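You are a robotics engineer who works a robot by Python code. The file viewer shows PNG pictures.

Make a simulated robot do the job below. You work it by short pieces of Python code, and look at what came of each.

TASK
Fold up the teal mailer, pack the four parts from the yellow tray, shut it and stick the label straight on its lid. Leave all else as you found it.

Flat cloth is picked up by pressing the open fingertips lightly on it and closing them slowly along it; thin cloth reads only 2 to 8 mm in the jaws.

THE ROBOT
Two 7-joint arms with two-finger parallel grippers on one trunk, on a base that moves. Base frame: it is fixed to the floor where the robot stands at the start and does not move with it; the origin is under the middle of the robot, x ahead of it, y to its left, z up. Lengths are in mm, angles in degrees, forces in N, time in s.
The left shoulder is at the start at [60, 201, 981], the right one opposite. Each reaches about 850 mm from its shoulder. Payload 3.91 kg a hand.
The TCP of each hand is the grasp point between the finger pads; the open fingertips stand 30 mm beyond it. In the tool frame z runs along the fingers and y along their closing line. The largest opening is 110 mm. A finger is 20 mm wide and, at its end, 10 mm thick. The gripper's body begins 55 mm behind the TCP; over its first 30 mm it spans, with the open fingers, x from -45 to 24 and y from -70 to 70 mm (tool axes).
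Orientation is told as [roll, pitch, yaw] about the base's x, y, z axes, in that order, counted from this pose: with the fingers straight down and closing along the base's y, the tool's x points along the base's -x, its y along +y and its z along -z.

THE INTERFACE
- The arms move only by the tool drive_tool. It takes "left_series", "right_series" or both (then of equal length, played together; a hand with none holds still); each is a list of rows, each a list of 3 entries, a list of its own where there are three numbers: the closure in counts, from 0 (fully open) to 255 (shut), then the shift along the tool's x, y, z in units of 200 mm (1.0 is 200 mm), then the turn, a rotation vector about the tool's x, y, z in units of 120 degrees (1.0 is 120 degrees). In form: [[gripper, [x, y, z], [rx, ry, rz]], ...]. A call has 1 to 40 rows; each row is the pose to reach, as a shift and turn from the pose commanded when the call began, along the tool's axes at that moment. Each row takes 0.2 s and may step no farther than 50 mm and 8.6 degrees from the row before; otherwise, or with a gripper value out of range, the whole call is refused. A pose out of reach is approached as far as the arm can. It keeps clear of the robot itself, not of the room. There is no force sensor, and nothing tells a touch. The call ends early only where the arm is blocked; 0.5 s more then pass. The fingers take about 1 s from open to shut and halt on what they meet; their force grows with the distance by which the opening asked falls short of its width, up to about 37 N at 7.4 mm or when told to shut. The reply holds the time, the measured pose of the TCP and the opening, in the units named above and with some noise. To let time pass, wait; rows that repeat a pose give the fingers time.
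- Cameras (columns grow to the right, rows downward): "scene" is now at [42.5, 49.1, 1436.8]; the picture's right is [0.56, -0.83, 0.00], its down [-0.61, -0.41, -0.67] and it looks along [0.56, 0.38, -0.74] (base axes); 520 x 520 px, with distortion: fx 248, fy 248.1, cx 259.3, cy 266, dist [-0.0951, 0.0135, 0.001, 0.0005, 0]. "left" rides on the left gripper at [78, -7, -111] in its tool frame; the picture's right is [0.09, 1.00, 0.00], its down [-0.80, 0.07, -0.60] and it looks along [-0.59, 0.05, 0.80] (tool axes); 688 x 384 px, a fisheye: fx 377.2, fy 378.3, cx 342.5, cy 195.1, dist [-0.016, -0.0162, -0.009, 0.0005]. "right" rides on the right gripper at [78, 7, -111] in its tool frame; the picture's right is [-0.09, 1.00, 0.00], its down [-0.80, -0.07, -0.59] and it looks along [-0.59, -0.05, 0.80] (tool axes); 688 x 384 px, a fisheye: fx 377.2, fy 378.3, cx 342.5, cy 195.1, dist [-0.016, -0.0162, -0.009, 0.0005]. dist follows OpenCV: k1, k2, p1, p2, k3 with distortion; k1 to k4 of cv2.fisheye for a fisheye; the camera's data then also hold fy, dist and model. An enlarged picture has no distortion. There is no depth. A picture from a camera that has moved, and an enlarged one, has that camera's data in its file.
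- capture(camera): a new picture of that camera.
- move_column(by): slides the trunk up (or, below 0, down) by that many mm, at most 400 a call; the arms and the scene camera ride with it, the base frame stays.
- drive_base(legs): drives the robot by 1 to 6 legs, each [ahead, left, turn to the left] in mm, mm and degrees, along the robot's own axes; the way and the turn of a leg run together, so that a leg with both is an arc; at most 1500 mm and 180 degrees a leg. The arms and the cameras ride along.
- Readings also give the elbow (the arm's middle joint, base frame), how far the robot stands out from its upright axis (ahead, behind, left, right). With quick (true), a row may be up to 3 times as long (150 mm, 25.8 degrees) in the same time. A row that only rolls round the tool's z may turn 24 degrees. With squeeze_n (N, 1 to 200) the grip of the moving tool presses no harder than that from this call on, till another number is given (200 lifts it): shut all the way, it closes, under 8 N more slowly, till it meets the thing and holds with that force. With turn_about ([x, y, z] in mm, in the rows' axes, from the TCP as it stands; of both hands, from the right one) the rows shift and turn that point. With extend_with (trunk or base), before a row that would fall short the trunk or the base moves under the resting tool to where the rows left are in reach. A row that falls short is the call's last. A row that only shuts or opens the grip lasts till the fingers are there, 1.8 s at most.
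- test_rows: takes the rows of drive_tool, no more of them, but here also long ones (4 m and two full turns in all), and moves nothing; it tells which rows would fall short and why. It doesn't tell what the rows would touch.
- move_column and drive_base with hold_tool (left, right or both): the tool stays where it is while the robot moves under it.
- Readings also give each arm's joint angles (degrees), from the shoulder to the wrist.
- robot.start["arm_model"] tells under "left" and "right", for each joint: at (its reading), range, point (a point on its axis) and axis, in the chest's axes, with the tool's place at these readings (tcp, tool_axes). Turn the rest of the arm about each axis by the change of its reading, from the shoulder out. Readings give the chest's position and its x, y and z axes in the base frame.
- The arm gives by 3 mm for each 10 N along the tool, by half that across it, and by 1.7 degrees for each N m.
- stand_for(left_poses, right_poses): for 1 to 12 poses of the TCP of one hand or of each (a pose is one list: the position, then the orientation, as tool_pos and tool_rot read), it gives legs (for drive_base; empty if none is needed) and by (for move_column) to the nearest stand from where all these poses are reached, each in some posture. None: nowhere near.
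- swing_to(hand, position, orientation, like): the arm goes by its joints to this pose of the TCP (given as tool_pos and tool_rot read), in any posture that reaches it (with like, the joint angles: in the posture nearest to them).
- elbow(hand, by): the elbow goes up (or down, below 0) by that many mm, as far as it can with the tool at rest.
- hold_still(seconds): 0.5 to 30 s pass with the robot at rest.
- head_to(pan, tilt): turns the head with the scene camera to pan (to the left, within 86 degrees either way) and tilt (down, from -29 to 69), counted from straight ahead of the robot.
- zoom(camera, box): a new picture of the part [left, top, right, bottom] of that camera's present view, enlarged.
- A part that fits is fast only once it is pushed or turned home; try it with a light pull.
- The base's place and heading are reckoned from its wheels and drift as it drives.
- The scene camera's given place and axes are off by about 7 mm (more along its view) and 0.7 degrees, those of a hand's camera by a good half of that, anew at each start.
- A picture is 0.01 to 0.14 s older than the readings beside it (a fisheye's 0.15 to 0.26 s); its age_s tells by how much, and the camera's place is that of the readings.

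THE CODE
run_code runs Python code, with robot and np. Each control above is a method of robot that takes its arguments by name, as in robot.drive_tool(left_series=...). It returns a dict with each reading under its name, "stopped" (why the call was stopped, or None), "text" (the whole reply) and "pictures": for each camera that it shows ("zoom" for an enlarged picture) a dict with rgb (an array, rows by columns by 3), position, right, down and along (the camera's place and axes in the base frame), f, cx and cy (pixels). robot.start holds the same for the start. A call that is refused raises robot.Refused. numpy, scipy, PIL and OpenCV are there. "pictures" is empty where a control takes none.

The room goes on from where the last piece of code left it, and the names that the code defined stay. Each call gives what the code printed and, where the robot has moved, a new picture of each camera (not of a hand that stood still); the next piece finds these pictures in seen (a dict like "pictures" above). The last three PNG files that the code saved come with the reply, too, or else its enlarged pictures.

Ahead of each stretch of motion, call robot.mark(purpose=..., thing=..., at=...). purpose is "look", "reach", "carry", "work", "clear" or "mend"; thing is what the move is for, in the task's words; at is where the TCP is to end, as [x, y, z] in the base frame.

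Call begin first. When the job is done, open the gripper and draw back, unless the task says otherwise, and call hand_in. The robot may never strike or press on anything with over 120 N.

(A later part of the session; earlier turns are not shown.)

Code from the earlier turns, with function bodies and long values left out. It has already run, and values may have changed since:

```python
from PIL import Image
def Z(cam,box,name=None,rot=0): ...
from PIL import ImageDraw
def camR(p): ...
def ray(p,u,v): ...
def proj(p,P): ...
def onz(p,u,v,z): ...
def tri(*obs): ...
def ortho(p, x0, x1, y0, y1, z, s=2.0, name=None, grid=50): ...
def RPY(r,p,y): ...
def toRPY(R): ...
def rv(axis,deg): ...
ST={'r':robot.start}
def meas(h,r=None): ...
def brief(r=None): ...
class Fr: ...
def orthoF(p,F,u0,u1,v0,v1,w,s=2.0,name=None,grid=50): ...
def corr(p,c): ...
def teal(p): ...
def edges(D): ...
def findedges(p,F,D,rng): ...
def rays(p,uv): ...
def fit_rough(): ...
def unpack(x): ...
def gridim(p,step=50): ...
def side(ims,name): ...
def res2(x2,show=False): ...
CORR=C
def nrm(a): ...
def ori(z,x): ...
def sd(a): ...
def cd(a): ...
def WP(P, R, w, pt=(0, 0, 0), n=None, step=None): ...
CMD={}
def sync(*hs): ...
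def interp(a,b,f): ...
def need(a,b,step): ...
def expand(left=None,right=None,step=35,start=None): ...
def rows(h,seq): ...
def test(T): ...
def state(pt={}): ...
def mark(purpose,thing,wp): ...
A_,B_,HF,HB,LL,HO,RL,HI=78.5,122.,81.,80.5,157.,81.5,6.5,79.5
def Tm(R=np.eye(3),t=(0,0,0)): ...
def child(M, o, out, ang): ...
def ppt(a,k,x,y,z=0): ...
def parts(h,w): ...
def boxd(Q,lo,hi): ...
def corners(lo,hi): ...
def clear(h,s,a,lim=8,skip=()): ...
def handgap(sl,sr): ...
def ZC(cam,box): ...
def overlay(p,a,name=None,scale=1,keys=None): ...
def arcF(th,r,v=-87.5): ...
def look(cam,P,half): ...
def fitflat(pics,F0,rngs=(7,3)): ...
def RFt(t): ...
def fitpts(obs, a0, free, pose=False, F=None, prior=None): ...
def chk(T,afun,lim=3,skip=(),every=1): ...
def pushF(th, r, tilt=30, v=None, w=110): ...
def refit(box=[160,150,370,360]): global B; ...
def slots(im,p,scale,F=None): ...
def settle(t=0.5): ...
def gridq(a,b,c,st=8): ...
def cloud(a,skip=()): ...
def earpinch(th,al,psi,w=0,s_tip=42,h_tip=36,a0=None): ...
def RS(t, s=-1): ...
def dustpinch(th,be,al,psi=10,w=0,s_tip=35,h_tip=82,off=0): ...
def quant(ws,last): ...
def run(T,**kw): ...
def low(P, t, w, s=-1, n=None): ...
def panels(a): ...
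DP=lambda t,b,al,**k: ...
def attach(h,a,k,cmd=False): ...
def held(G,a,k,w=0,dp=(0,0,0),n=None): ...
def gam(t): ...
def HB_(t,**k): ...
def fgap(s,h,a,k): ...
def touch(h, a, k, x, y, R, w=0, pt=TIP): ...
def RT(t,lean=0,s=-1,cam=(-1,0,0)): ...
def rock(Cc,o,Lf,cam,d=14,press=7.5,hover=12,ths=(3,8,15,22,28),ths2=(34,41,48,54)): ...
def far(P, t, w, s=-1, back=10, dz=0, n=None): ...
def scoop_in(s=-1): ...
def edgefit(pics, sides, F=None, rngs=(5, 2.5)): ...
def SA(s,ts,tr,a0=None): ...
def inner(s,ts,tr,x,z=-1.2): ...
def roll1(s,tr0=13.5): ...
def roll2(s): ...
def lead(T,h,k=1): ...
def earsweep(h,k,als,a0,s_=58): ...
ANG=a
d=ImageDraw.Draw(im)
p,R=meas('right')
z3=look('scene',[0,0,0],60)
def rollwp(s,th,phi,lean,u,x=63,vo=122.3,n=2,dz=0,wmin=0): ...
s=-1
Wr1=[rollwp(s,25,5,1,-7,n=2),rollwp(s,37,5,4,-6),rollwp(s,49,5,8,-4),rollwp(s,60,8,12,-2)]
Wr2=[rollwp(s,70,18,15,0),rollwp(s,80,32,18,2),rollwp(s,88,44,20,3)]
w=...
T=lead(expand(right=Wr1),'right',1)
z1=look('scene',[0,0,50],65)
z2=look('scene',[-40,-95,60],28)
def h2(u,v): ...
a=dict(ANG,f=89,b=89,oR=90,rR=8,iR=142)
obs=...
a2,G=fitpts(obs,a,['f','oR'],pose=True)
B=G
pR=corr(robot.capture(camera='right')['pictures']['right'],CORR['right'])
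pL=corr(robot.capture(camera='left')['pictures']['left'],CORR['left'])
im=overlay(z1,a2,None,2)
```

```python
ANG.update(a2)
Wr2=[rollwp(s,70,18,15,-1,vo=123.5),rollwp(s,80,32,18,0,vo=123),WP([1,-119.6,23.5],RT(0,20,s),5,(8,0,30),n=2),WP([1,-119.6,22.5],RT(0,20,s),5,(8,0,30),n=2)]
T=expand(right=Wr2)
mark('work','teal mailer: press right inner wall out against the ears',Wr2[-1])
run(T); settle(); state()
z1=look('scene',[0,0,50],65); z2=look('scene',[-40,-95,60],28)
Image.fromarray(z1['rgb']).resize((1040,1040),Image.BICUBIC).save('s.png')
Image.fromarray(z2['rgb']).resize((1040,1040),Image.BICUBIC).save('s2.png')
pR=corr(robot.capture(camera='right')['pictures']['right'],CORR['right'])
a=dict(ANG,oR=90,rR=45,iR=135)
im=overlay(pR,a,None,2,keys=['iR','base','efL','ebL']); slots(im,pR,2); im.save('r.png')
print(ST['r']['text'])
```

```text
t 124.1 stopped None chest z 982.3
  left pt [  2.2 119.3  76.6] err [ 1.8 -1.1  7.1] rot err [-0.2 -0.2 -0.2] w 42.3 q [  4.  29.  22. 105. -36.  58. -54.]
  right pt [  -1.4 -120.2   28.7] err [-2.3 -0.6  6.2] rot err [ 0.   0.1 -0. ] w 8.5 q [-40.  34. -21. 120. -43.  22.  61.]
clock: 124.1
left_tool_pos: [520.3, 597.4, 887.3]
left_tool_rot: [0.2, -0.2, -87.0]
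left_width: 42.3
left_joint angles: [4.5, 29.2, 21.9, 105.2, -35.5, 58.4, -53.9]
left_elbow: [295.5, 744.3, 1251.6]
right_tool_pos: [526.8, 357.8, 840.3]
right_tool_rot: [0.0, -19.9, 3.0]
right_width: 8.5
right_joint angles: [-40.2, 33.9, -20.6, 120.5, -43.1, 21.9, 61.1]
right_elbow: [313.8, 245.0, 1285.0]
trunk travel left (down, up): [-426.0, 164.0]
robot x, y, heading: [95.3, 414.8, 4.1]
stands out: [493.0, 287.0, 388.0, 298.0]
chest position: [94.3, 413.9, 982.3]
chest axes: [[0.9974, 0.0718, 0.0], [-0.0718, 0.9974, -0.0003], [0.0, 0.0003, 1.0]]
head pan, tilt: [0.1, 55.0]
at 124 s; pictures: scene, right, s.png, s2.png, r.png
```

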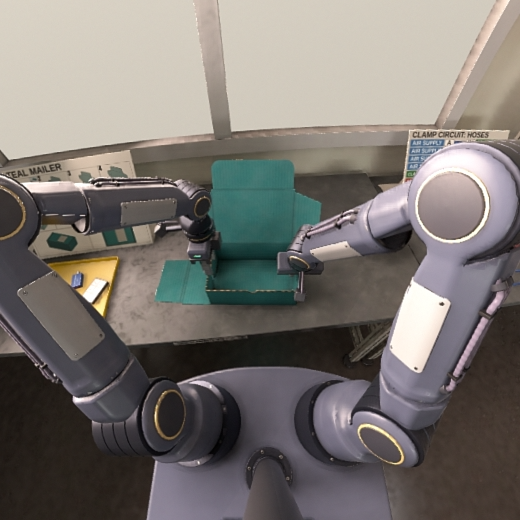

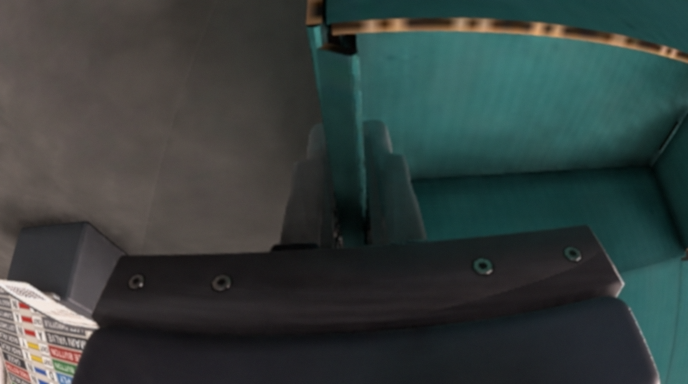

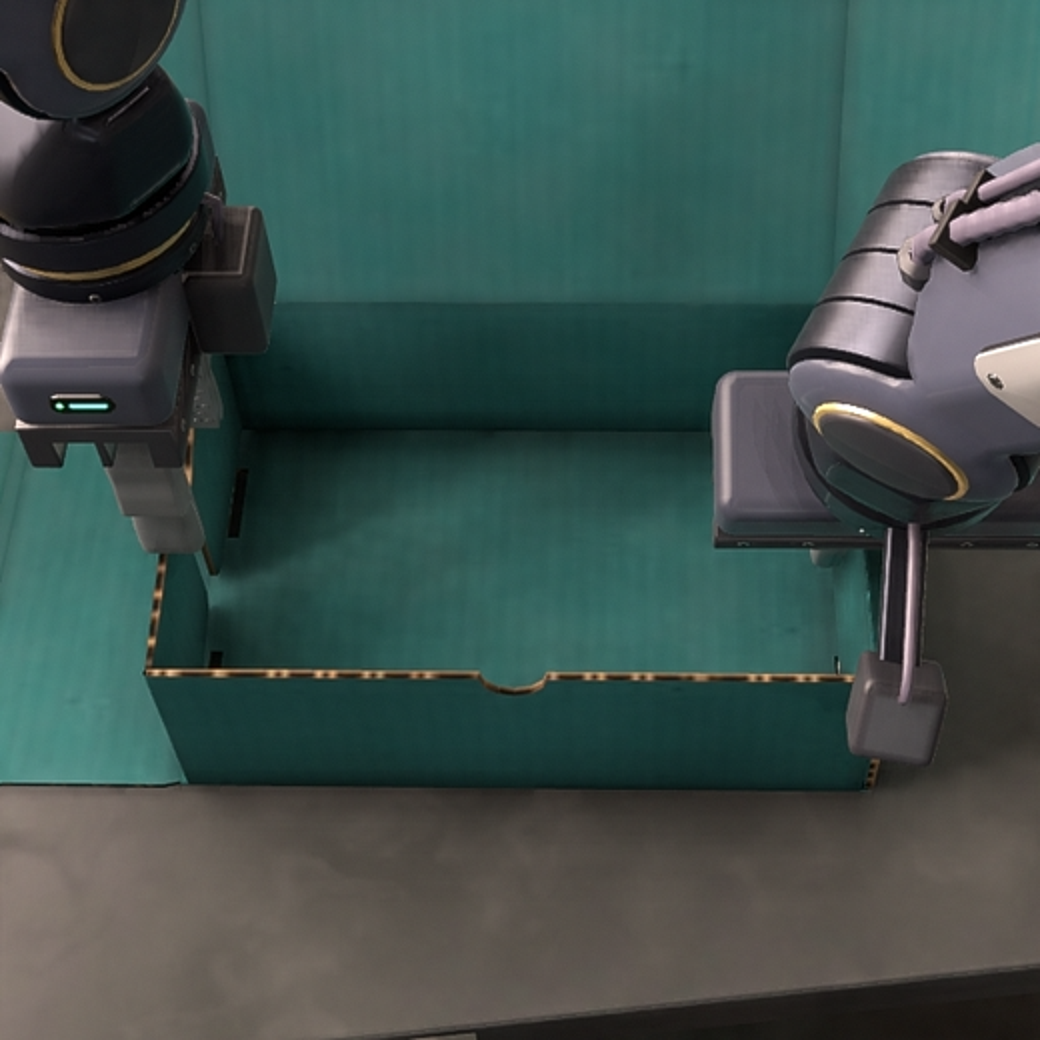

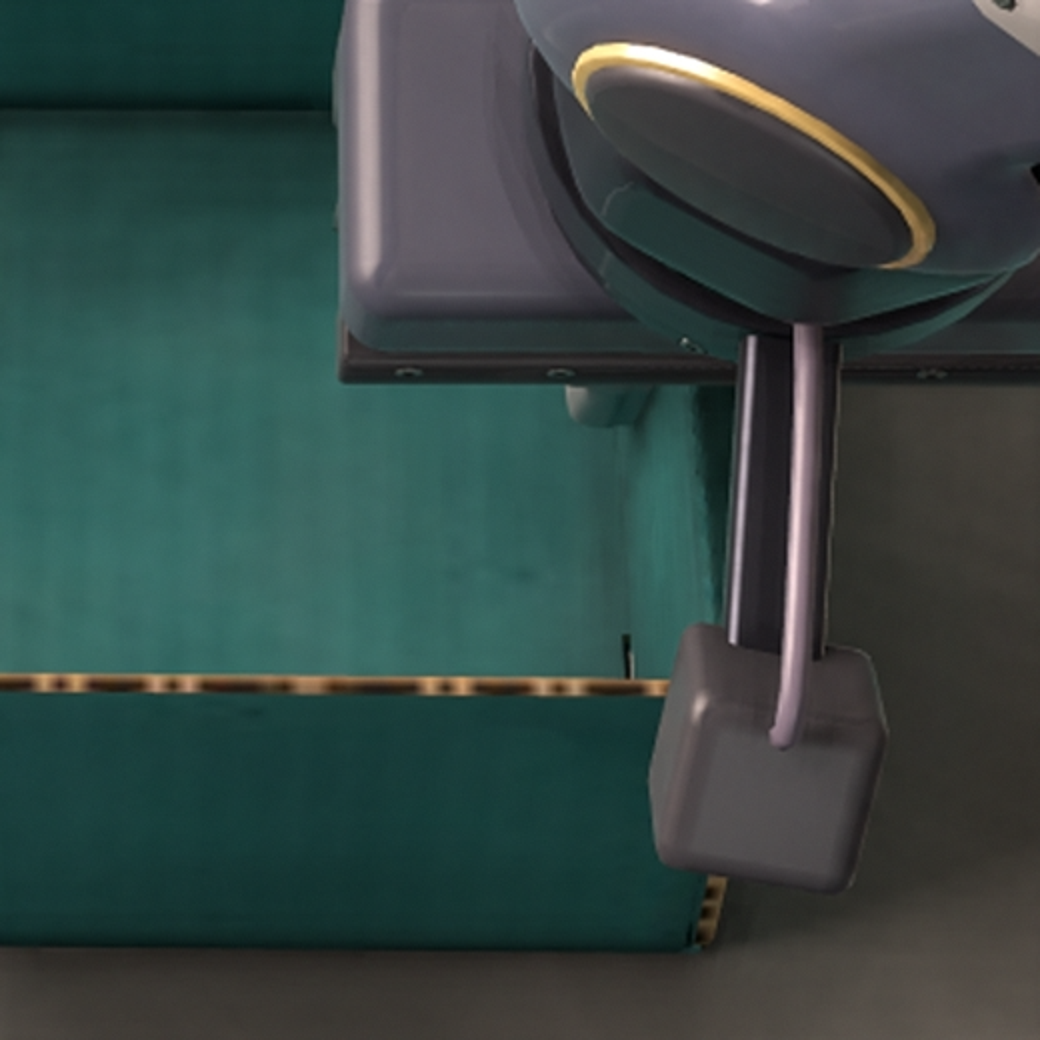

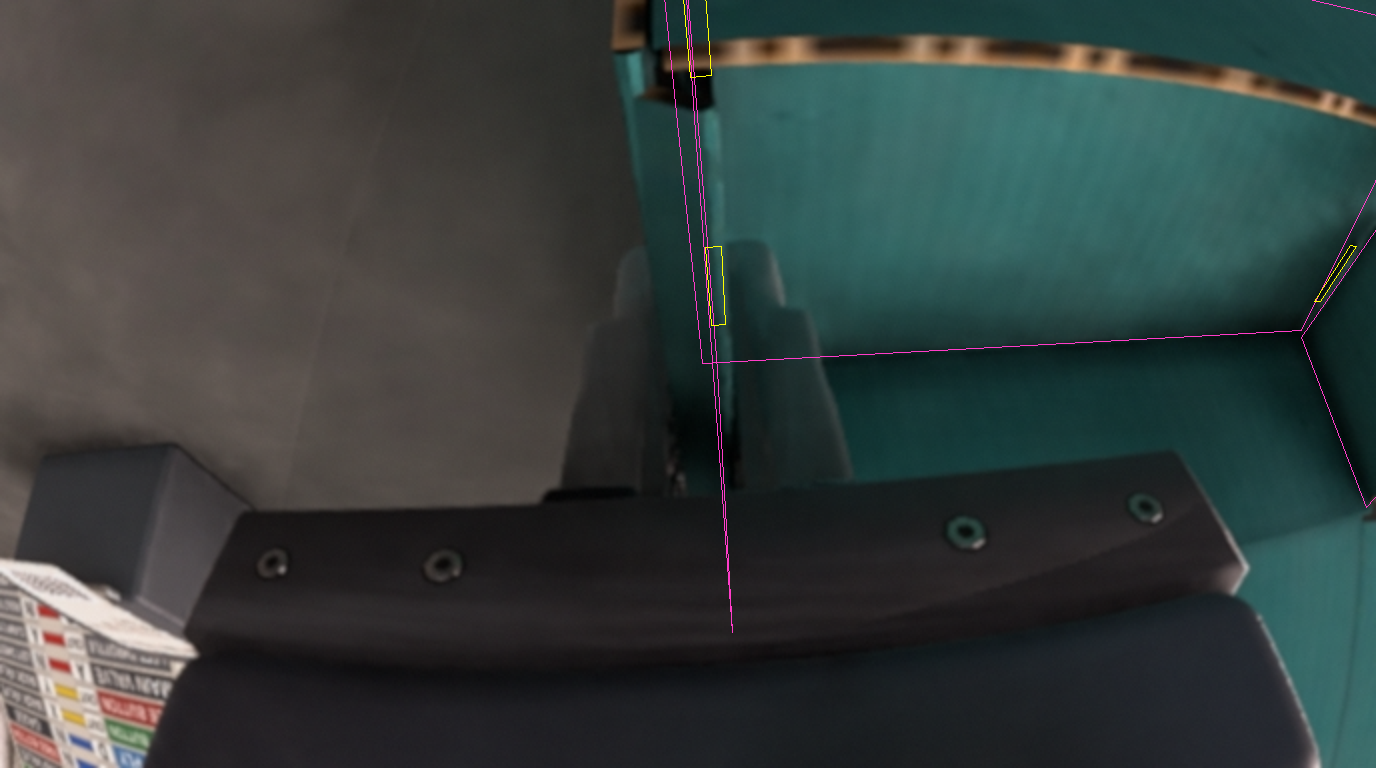

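```python
zr=ZC('right',[280,0,400,90]); 
Image.fromarray(zr['rgb']).resize((zr['rgb'].shape[1]*2,zr['rgb'].shape[0]*2),Image.BICUBIC).save('r.png')
z2=look('scene',[-25,-116,3],10)
Image.fromarray(z2['rgb']).resize((1040,1040),Image.BICUBIC).save('s2.png')
print(zr['rgb'].shape, B.l(zr['position']))
print(robot.start['text'][:3000])
```

```text
(688, 688, 3) [-112.8 -116.9  138.7]
clock: 0.0
left_tool_pos: [349.8, 507.7, 963.5]
left_tool_rot: [-0.1, 0.1, 0.0]
left_width: 110.0
left_joint angles: [34.3, 9.5, -3.8, 90.0, -16.2, 68.6, -33.6]
left_elbow: [106.8, 346.4, 1285.7]
right_tool_pos: [443.0, 41.6, 1019.0]
right_tool_rot: [-0.1, 0.1, 0.0]
right_width: 110.3
right_joint angles: [-32.0, 37.9, 11.6, 75.8, -22.1, 81.7, 48.2]
right_elbow: [236.6, -188.9, 1269.6]
trunk travel left (down, up): [-425.0, 165.0]
robot x, y, heading: [1.9, 0.4, -0.1]
stands out: [496.0, 287.0, 578.0, 296.0]
chest position: [1.8, 1.0, 980.1]
chest axes: [[1.0, 0.0, -0.0016], [0.0, 1.0, -0.0012], [0.0016, 0.0012, 1.0]]
head pan, tilt: [34.1, 47.5]
at 124 s; pictures: r.png, s2.png
```

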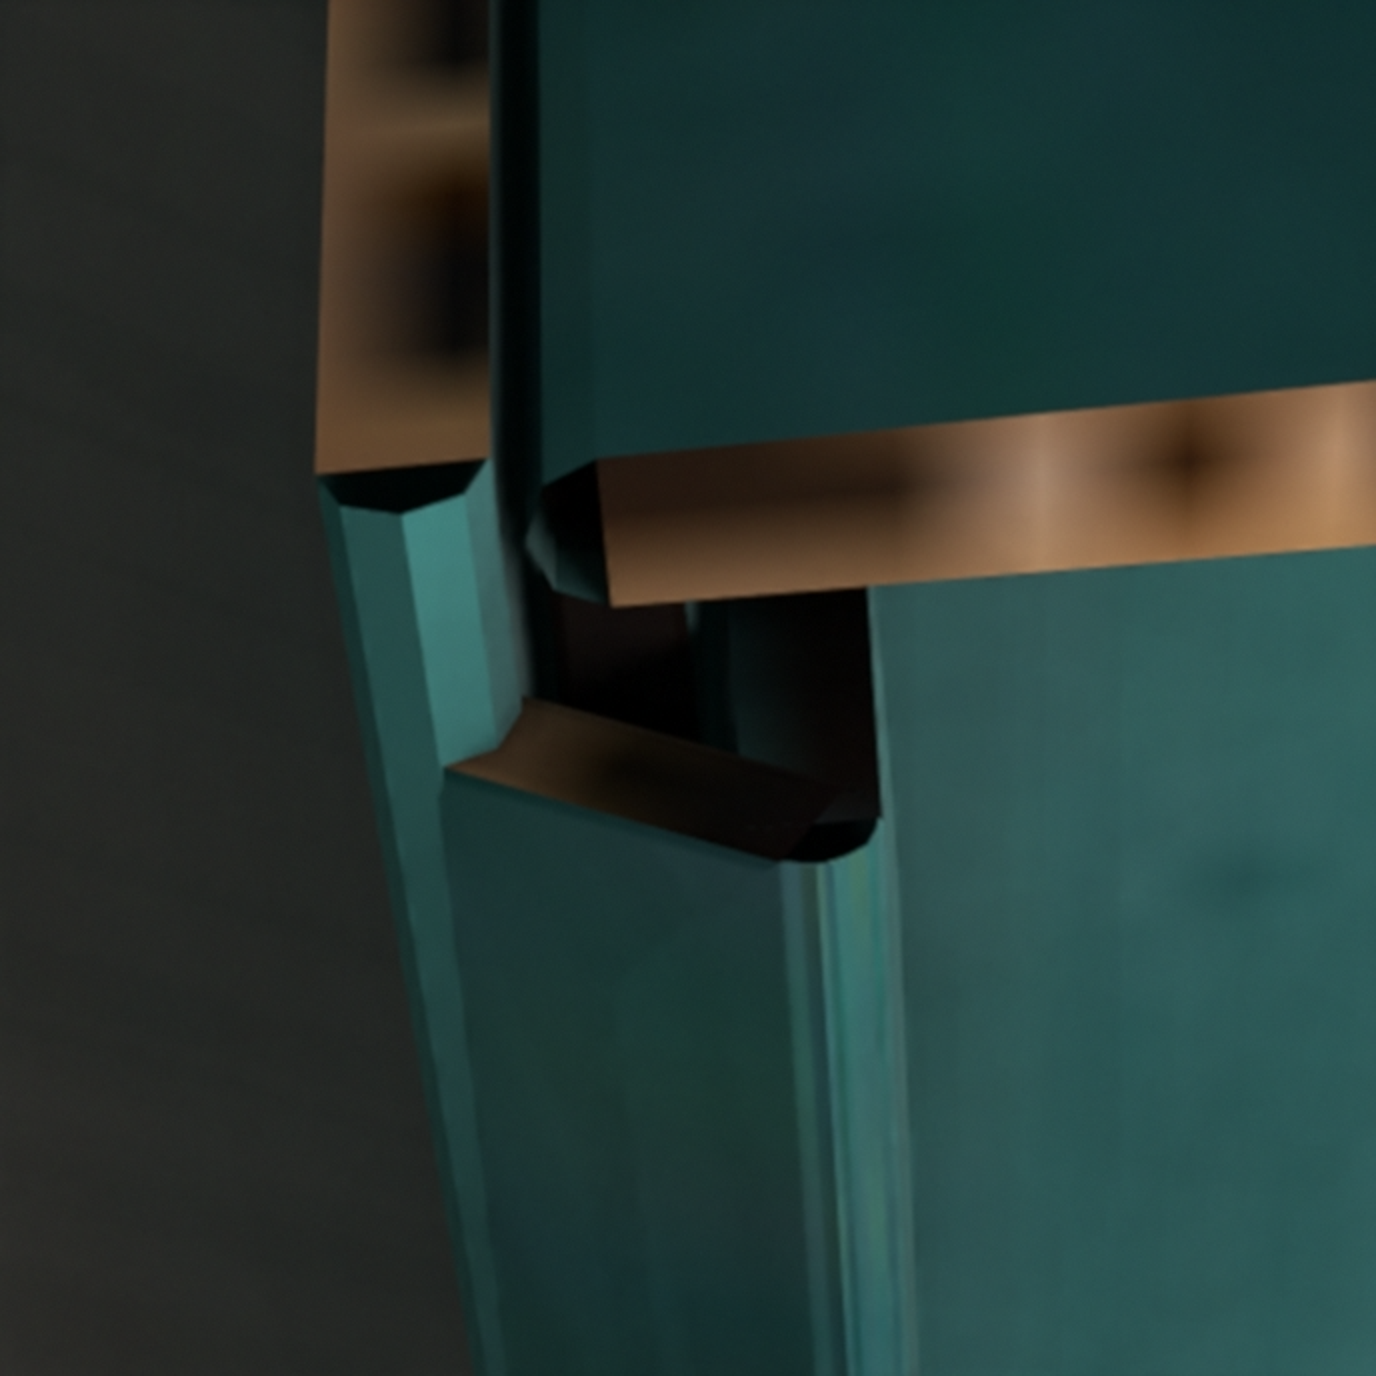

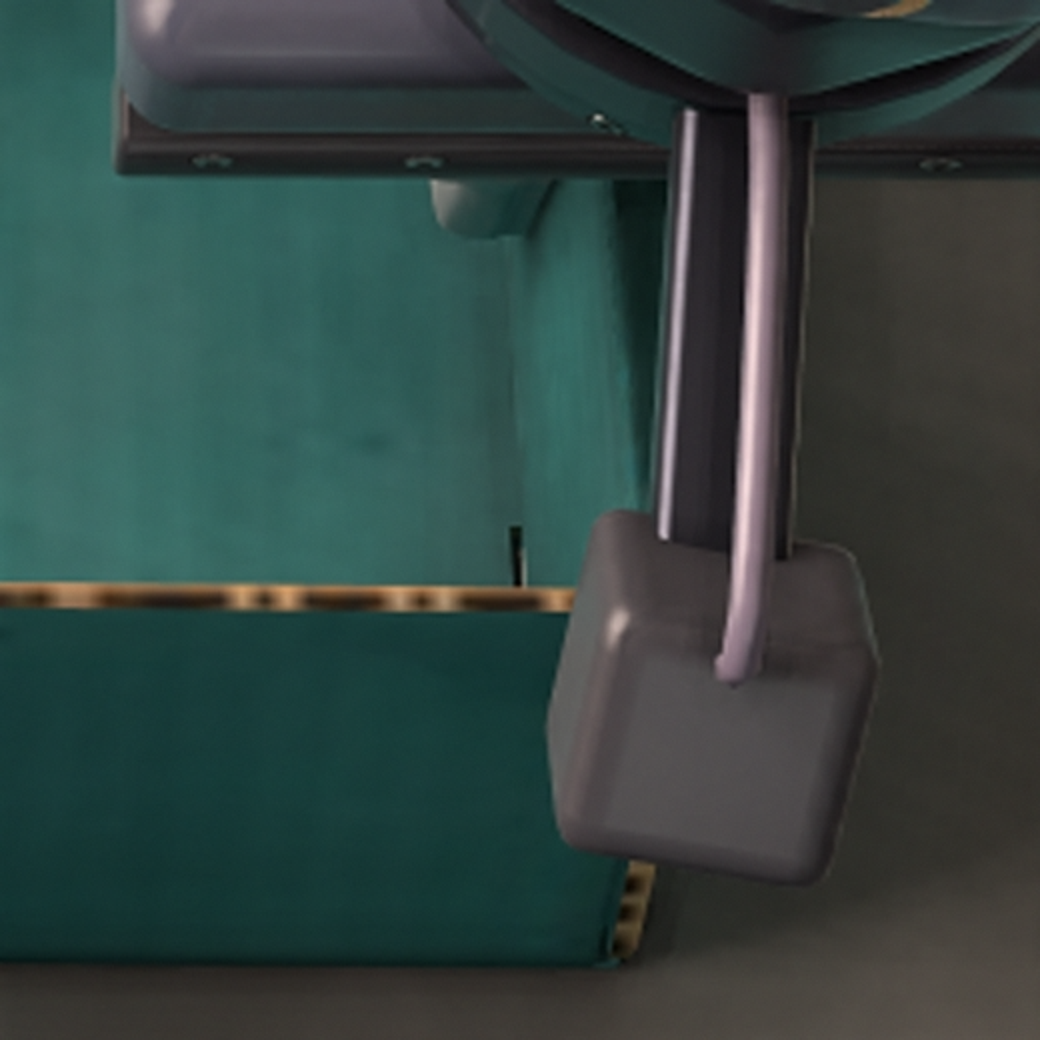

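```python
R20=RT(0,20,-1)
W=[WP([0,-119.8,22.5],R20,8.4,(8,0,30),n=2),WP([0,-119.8,12],R20,8.4,(8,0,30),n=3),WP([1,-119.8,2],R20,8.4,(8,0,30),n=4)]
T=expand(right=W); test(T)
mark('work','teal mailer: press the right roll down into its slots',W[-1])
r=run(T); print([l for l in r['text'].split('\n') if not l.startswith(('left_','right_','chest','trunk','robot x','stands','head'))]); state()
zr=ZC('right',[280,0,400,120]); 
Image.fromarray(zr['rgb']).resize((1032,1032),Image.BICUBIC).save('r.png')
z2=look('scene',[-25,-116,3],25)
Image.fromarray(z2['rgb']).resize((1040,1040),Image.BICUBIC).save('s2.png')
```

```text
test: 9 rows; every row is in reach
['clock: 126.4', "right joints allow a turn about the tool's z of: [210.0, -260.0]"]
t 126.4 stopped None chest z 982.4
  left pt [  1.9 119.6  76.4] err [ 1.5 -0.8  6.9] rot err [-0.2 -0.1 -0.2] w 42.5 q [  4.  29.  22. 105. -36.  58. -54.]
  right pt [  -1.8 -119.8    8.8] err [-2.7  0.   6.8] rot err [-0.1  0.3 -0.1] w 9.1 q [-41.  38. -23. 121. -45.  18.  64.]
at 126 s; pictures: scene, right, r.png, s2.png
```

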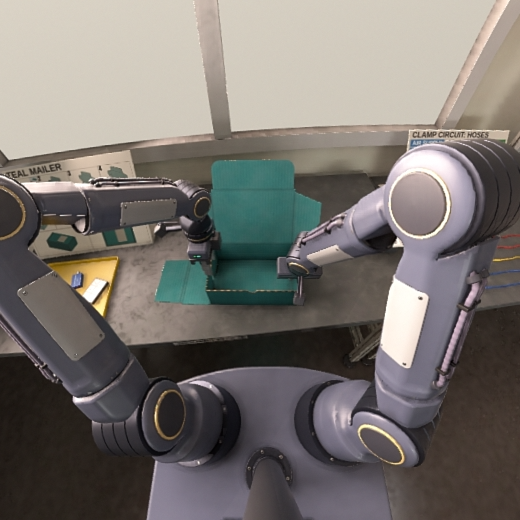

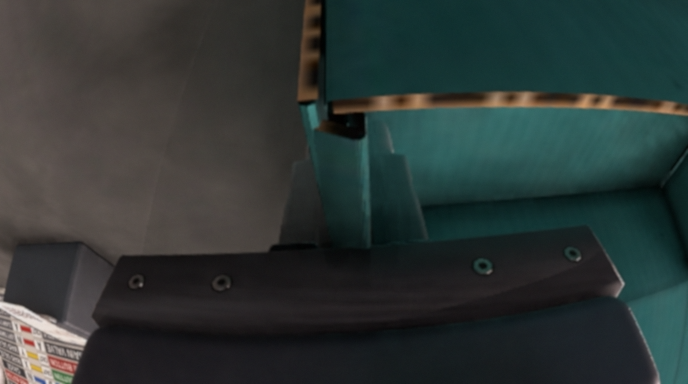

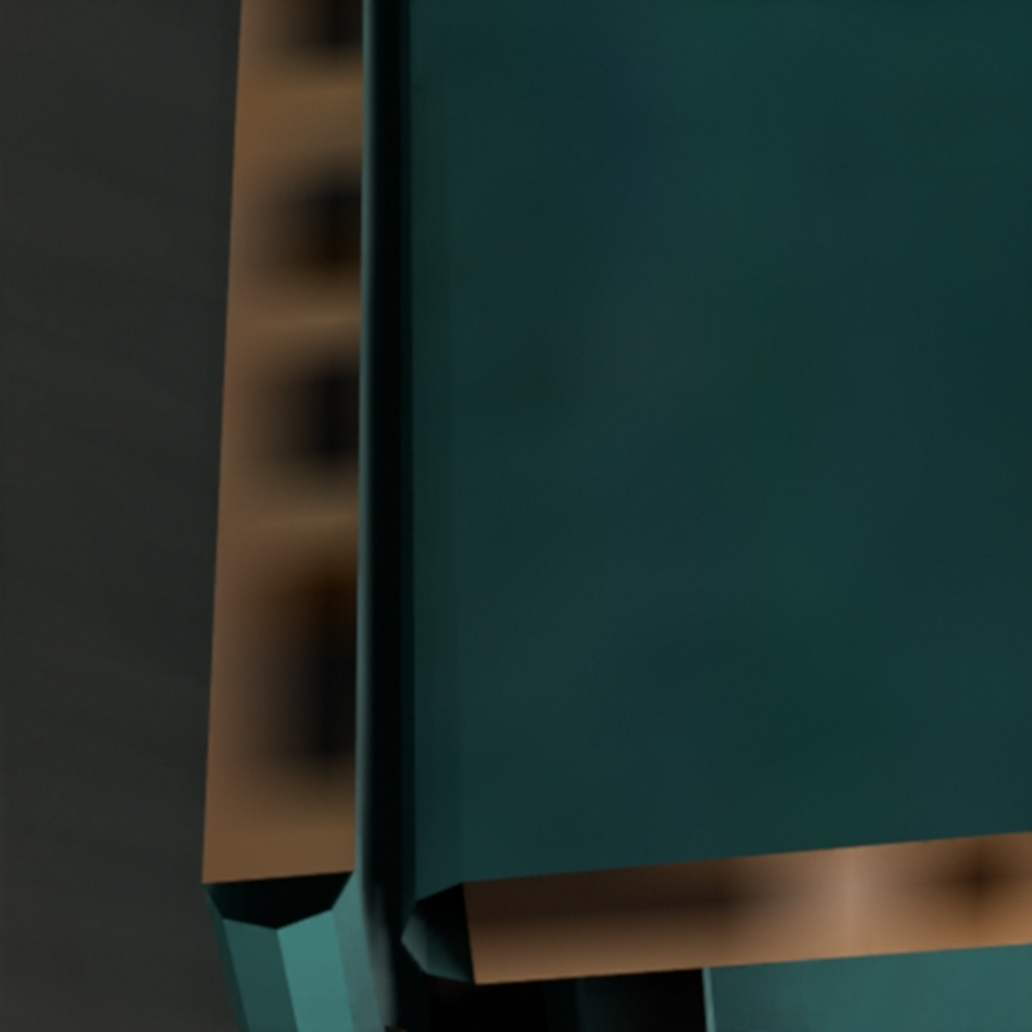

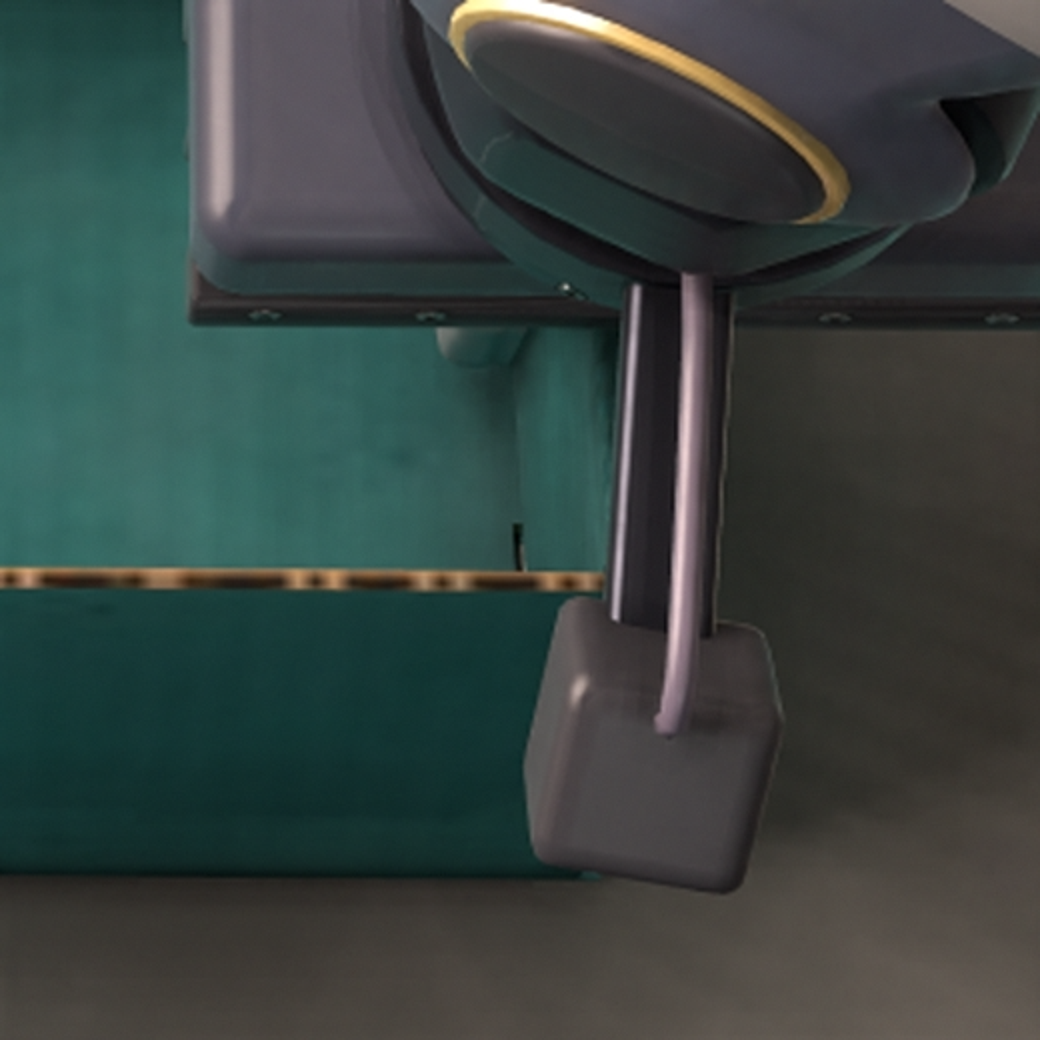

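```python
zr2=ZC('right',[280,70,400,190]); 
Image.fromarray(zr2['rgb']).resize((1032,1032),Image.BICUBIC).save('r.png')
print(B.l(zr2['position']))
```

```text
[-110.9 -117.9  119. ]
at 126 s; pictures: r.png
```

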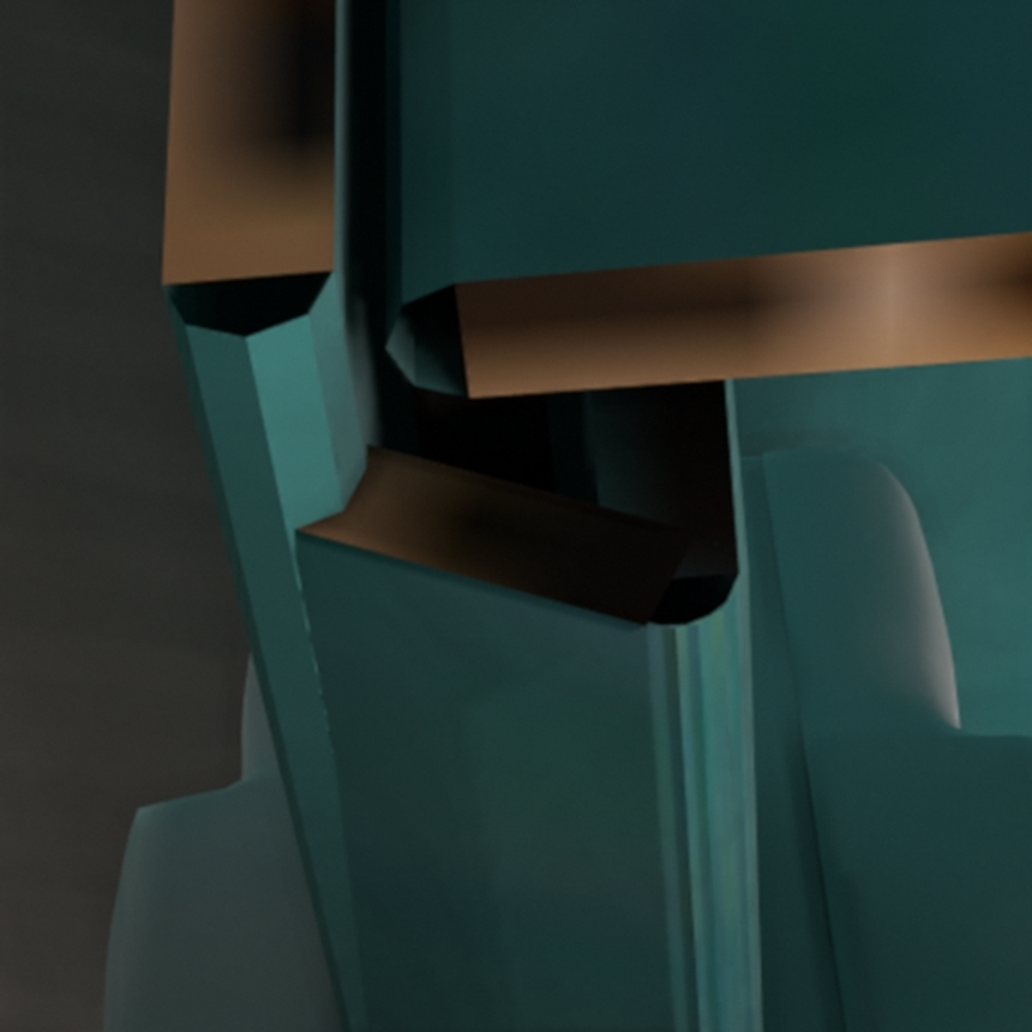

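```python
def onu(p,uv,u0,F=None):
    F=F or B; o,d=ray(p,*uv); o=F.l(o); d=d@F.R; return o+d*(u0-o[0])/d[0]
def sc(u,v,k): return ((u+.5)/k-.5,(v+.5)/k-.5)
print('f',zr2['f'])
for n,uv,u0 in(('outer wall out',(163,285),-80),('outer wall in',(333,271),-80),('strip top 1',(296,531),-76),('strip bot 1',(371,446),-76),('strip top 2',(645,624),-76),('strip bot 2',(700,535),-76),('inner wall in',(738,573),-76),('front top outer end',(457,284),-79.9),('front top inner end',(469,398),-77.5)):
    print(n,onu(zr2,sc(*uv,1.5),u0))
z2=look('scene',[-25,-116,3],43)
im=z2['rgb'][200:330,215:345].astype(float); im=np.clip((im/ im.max())**0.7*255,0,255).astype(np.uint8)
Image.fromarray(im).resize((1040,1040),Image.BICUBIC).save('s2.png')
print(z2['f'])
```

```text
f 2058.8
outer wall out [ -80.  -124.7   83.9]
outer wall in [ -80.  -122.2   83.9]
strip top 1 [ -76.  -123.3   85.2]
strip bot 1 [ -76.  -122.1   83.5]
strip top 2 [ -76.  -118.    87.6]
strip bot 2 [ -76.  -117.1   85.9]
inner wall in [ -76.  -116.5   86.7]
front top outer end [ -79.9 -120.4   84.3]
front top inner end [ -77.5 -120.4   84.1]
1478.2
at 126 s; pictures: s2.png
```

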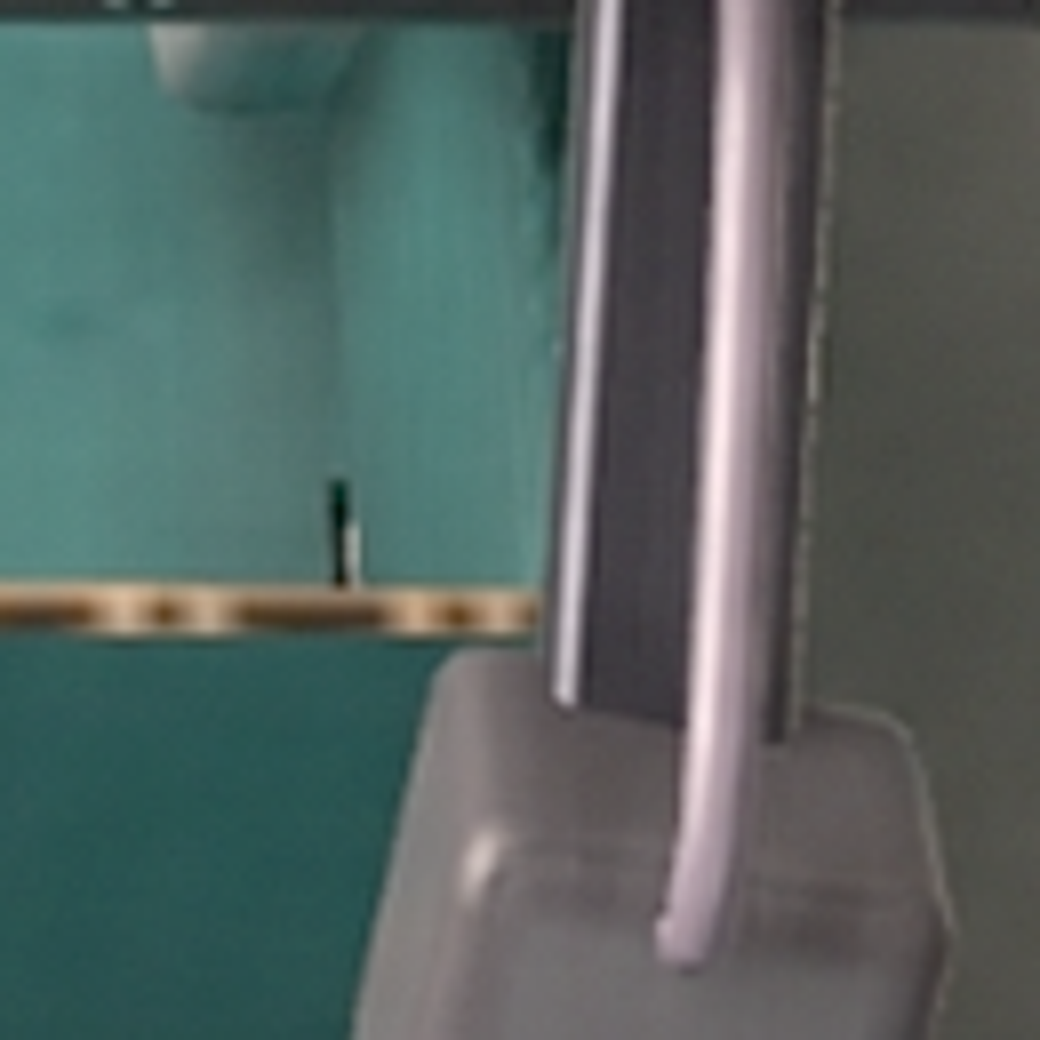

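```python
W=[WP([2.5,-119.8,-5.5],R20,8.4,(8,0,30),n=3)]
T=expand(right=W)
mark('work','teal mailer: press the right roll down into its slots',W[-1])
r=run(T); print([l for l in r['text'].split('\n') if not l.startswith(('left_','right_','chest','trunk','robot x','stands','head'))]); state()
zr3=ZC('right',[280,75,400,195]); 
Image.fromarray(zr3['rgb']).resize((1032,1032),Image.BICUBIC).save('r.png')
z2=look('scene',[-25,-116,3],43)
im=z2['rgb'][200:330,215:345].astype(float); im=np.clip((im/ im.max())**0.7*255,0,255).astype(np.uint8)
Image.fromarray(im).resize((1040,1040),Image.BICUBIC).save('s2.png')
```

```text
['clock: 127.3', "right joints allow a turn about the tool's z of: [210.0, -260.0]"]
t 127.3 stopped None chest z 982.6
  left pt [  1.8 119.6  76.4] err [ 1.4 -0.8  6.9] rot err [-0.2 -0.2 -0.2] w 42.4 q [  4.  29.  22. 105. -36.  58. -54.]
  right pt [  -2.3 -120.7    5.6] err [-4.3 -0.8 11.2] rot err [-0.2  0.8 -0.2] w 9.7 q [-40.  38. -22. 121. -44.  18.  63.]
at 127 s; pictures: scene, r.png, s2.png
```

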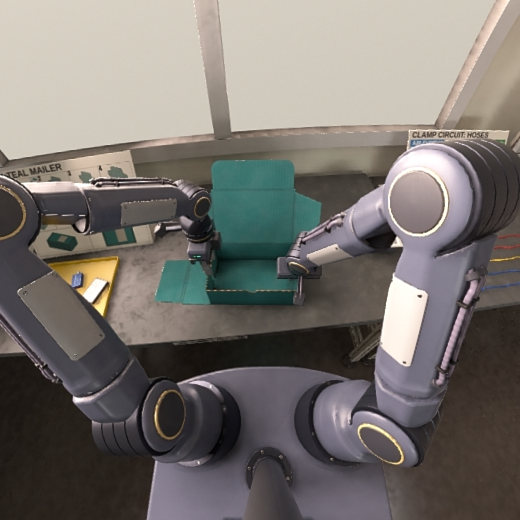

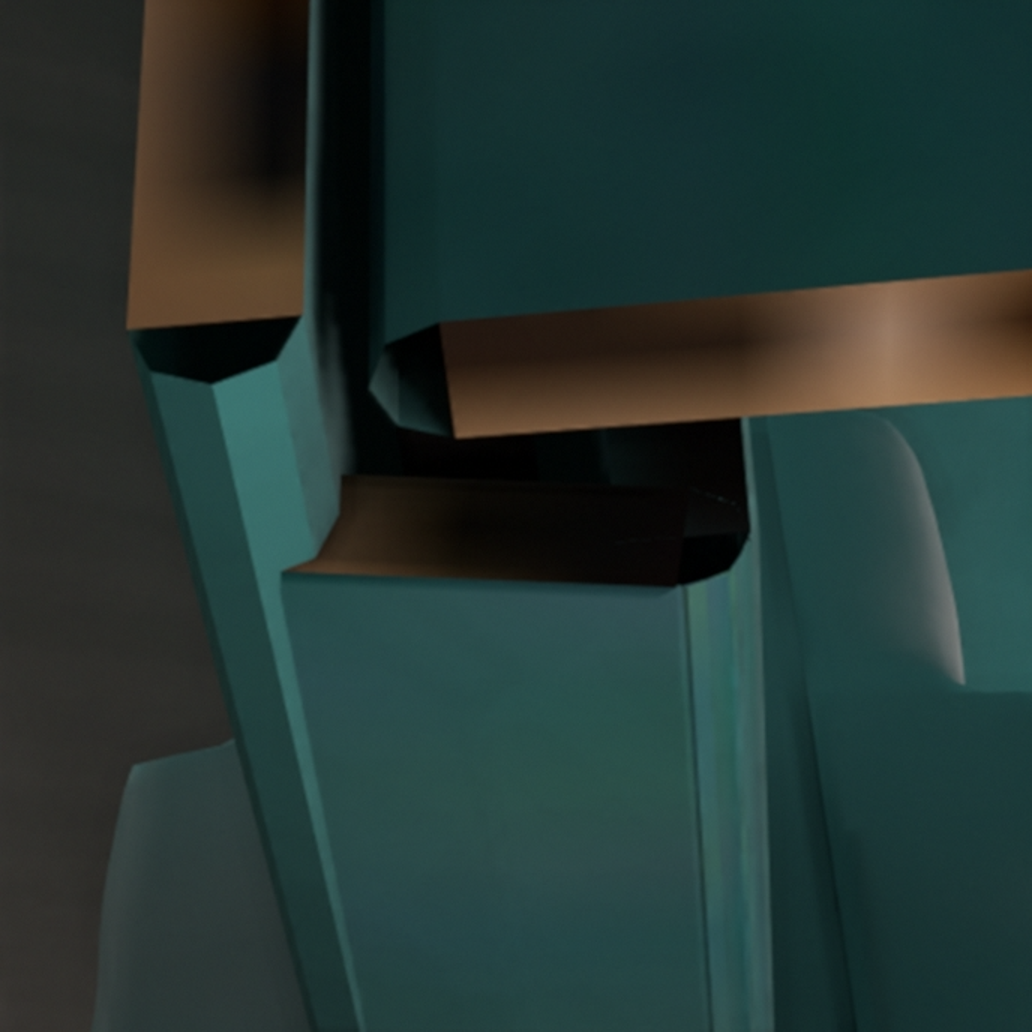

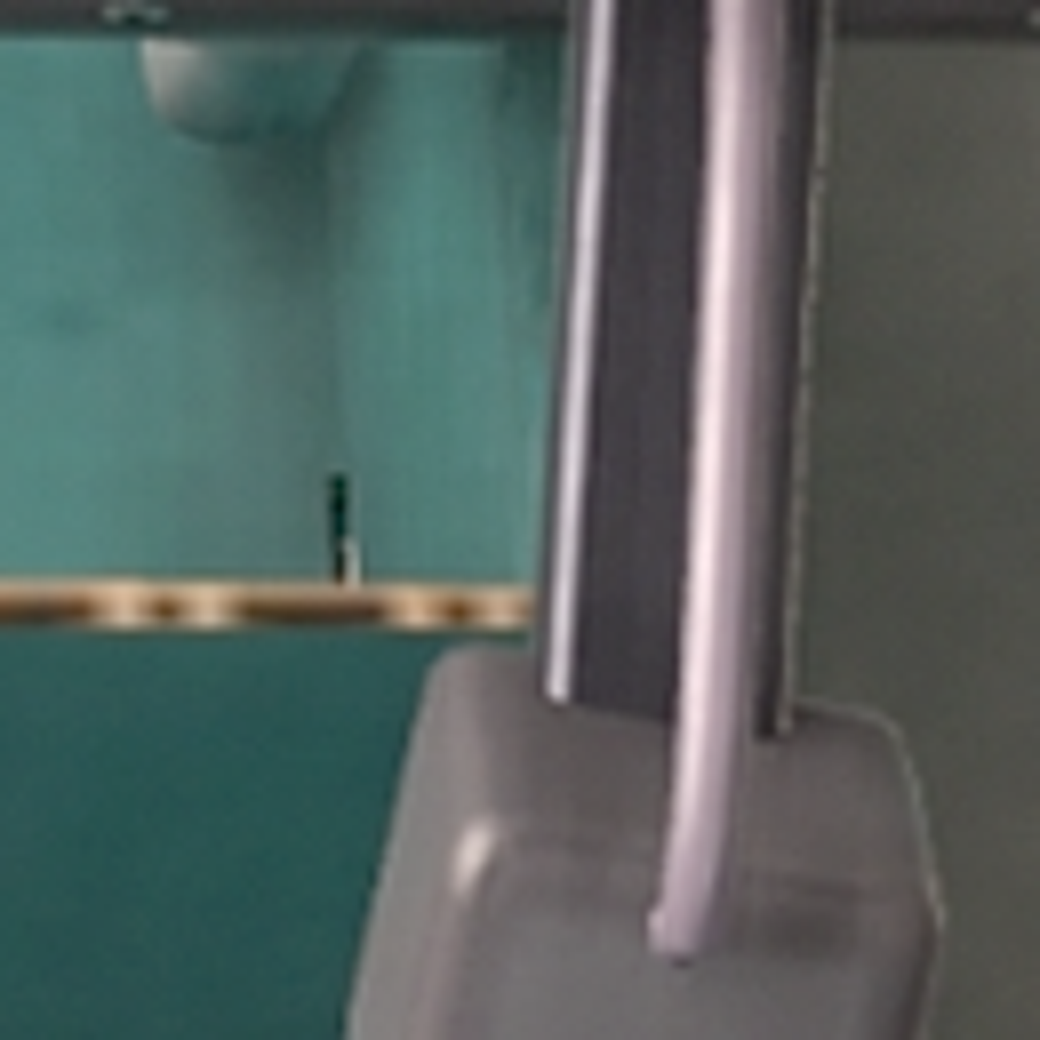

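```python
W=[WP([3.5,-119.8,-9.5],R20,8.4,(8,0,30),n=2)]
r=run(expand(right=W)); state()
zr3=ZC('right',[280,75,400,195]); 
Image.fromarray(zr3['rgb']).resize((1032,1032),Image.BICUBIC).save('r.png')
W=[WP([-3,-119.8,14],R20,8.4,(8,0,30),n=3)]
mark('work','teal mailer: light pull to check the right tabs hold',W[-1])
r=run(expand(right=W)); state()
zr4=ZC('right',[280,55,400,175]); 
Image.fromarray(zr4['rgb']).resize((1032,1032),Image.BICUBIC).save('r2.png')
z2=look('scene',[-25,-116,3],43)
im=z2['rgb'][200:330,215:345].astype(float); im=np.clip((im/ im.max())**0.7*255,0,255).astype(np.uint8)
Image.fromarray(im).resize((1040,1040),Image.BICUBIC).save('s2.png')
```

```text
t 128.0 stopped None chest z 981.6
  left pt [  1.1 120.9  76.5] err [0.7 0.5 7. ] rot err [-0.2 -0.3 -0.2] w 42.4 q [  4.  29.  22. 105. -36.  58. -54.]
  right pt [  -2.5 -120.6    4.8] err [-5.3 -0.7 14.4] rot err [-0.2  1.3 -0.2] w 9.7 q [-39.  38. -21. 120. -44.  18.  63.]
t 129.1 stopped None chest z 982.0
  left pt [  1.2 121.4  76.5] err [0.8 1.  7. ] rot err [-0.2 -0.1 -0.3] w 42.4 q [  4.  29.  22. 106. -36.  58. -54.]
  right pt [  -4.5 -119.8   12.1] err [-1.   0.4 -1.8] rot err [-0.7  0.9 -0.4] w 9.7 q [-41.  37. -22. 121. -44.  20.  63.]
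at 129 s; pictures: scene, right, r.png, r2.png, s2.png
```

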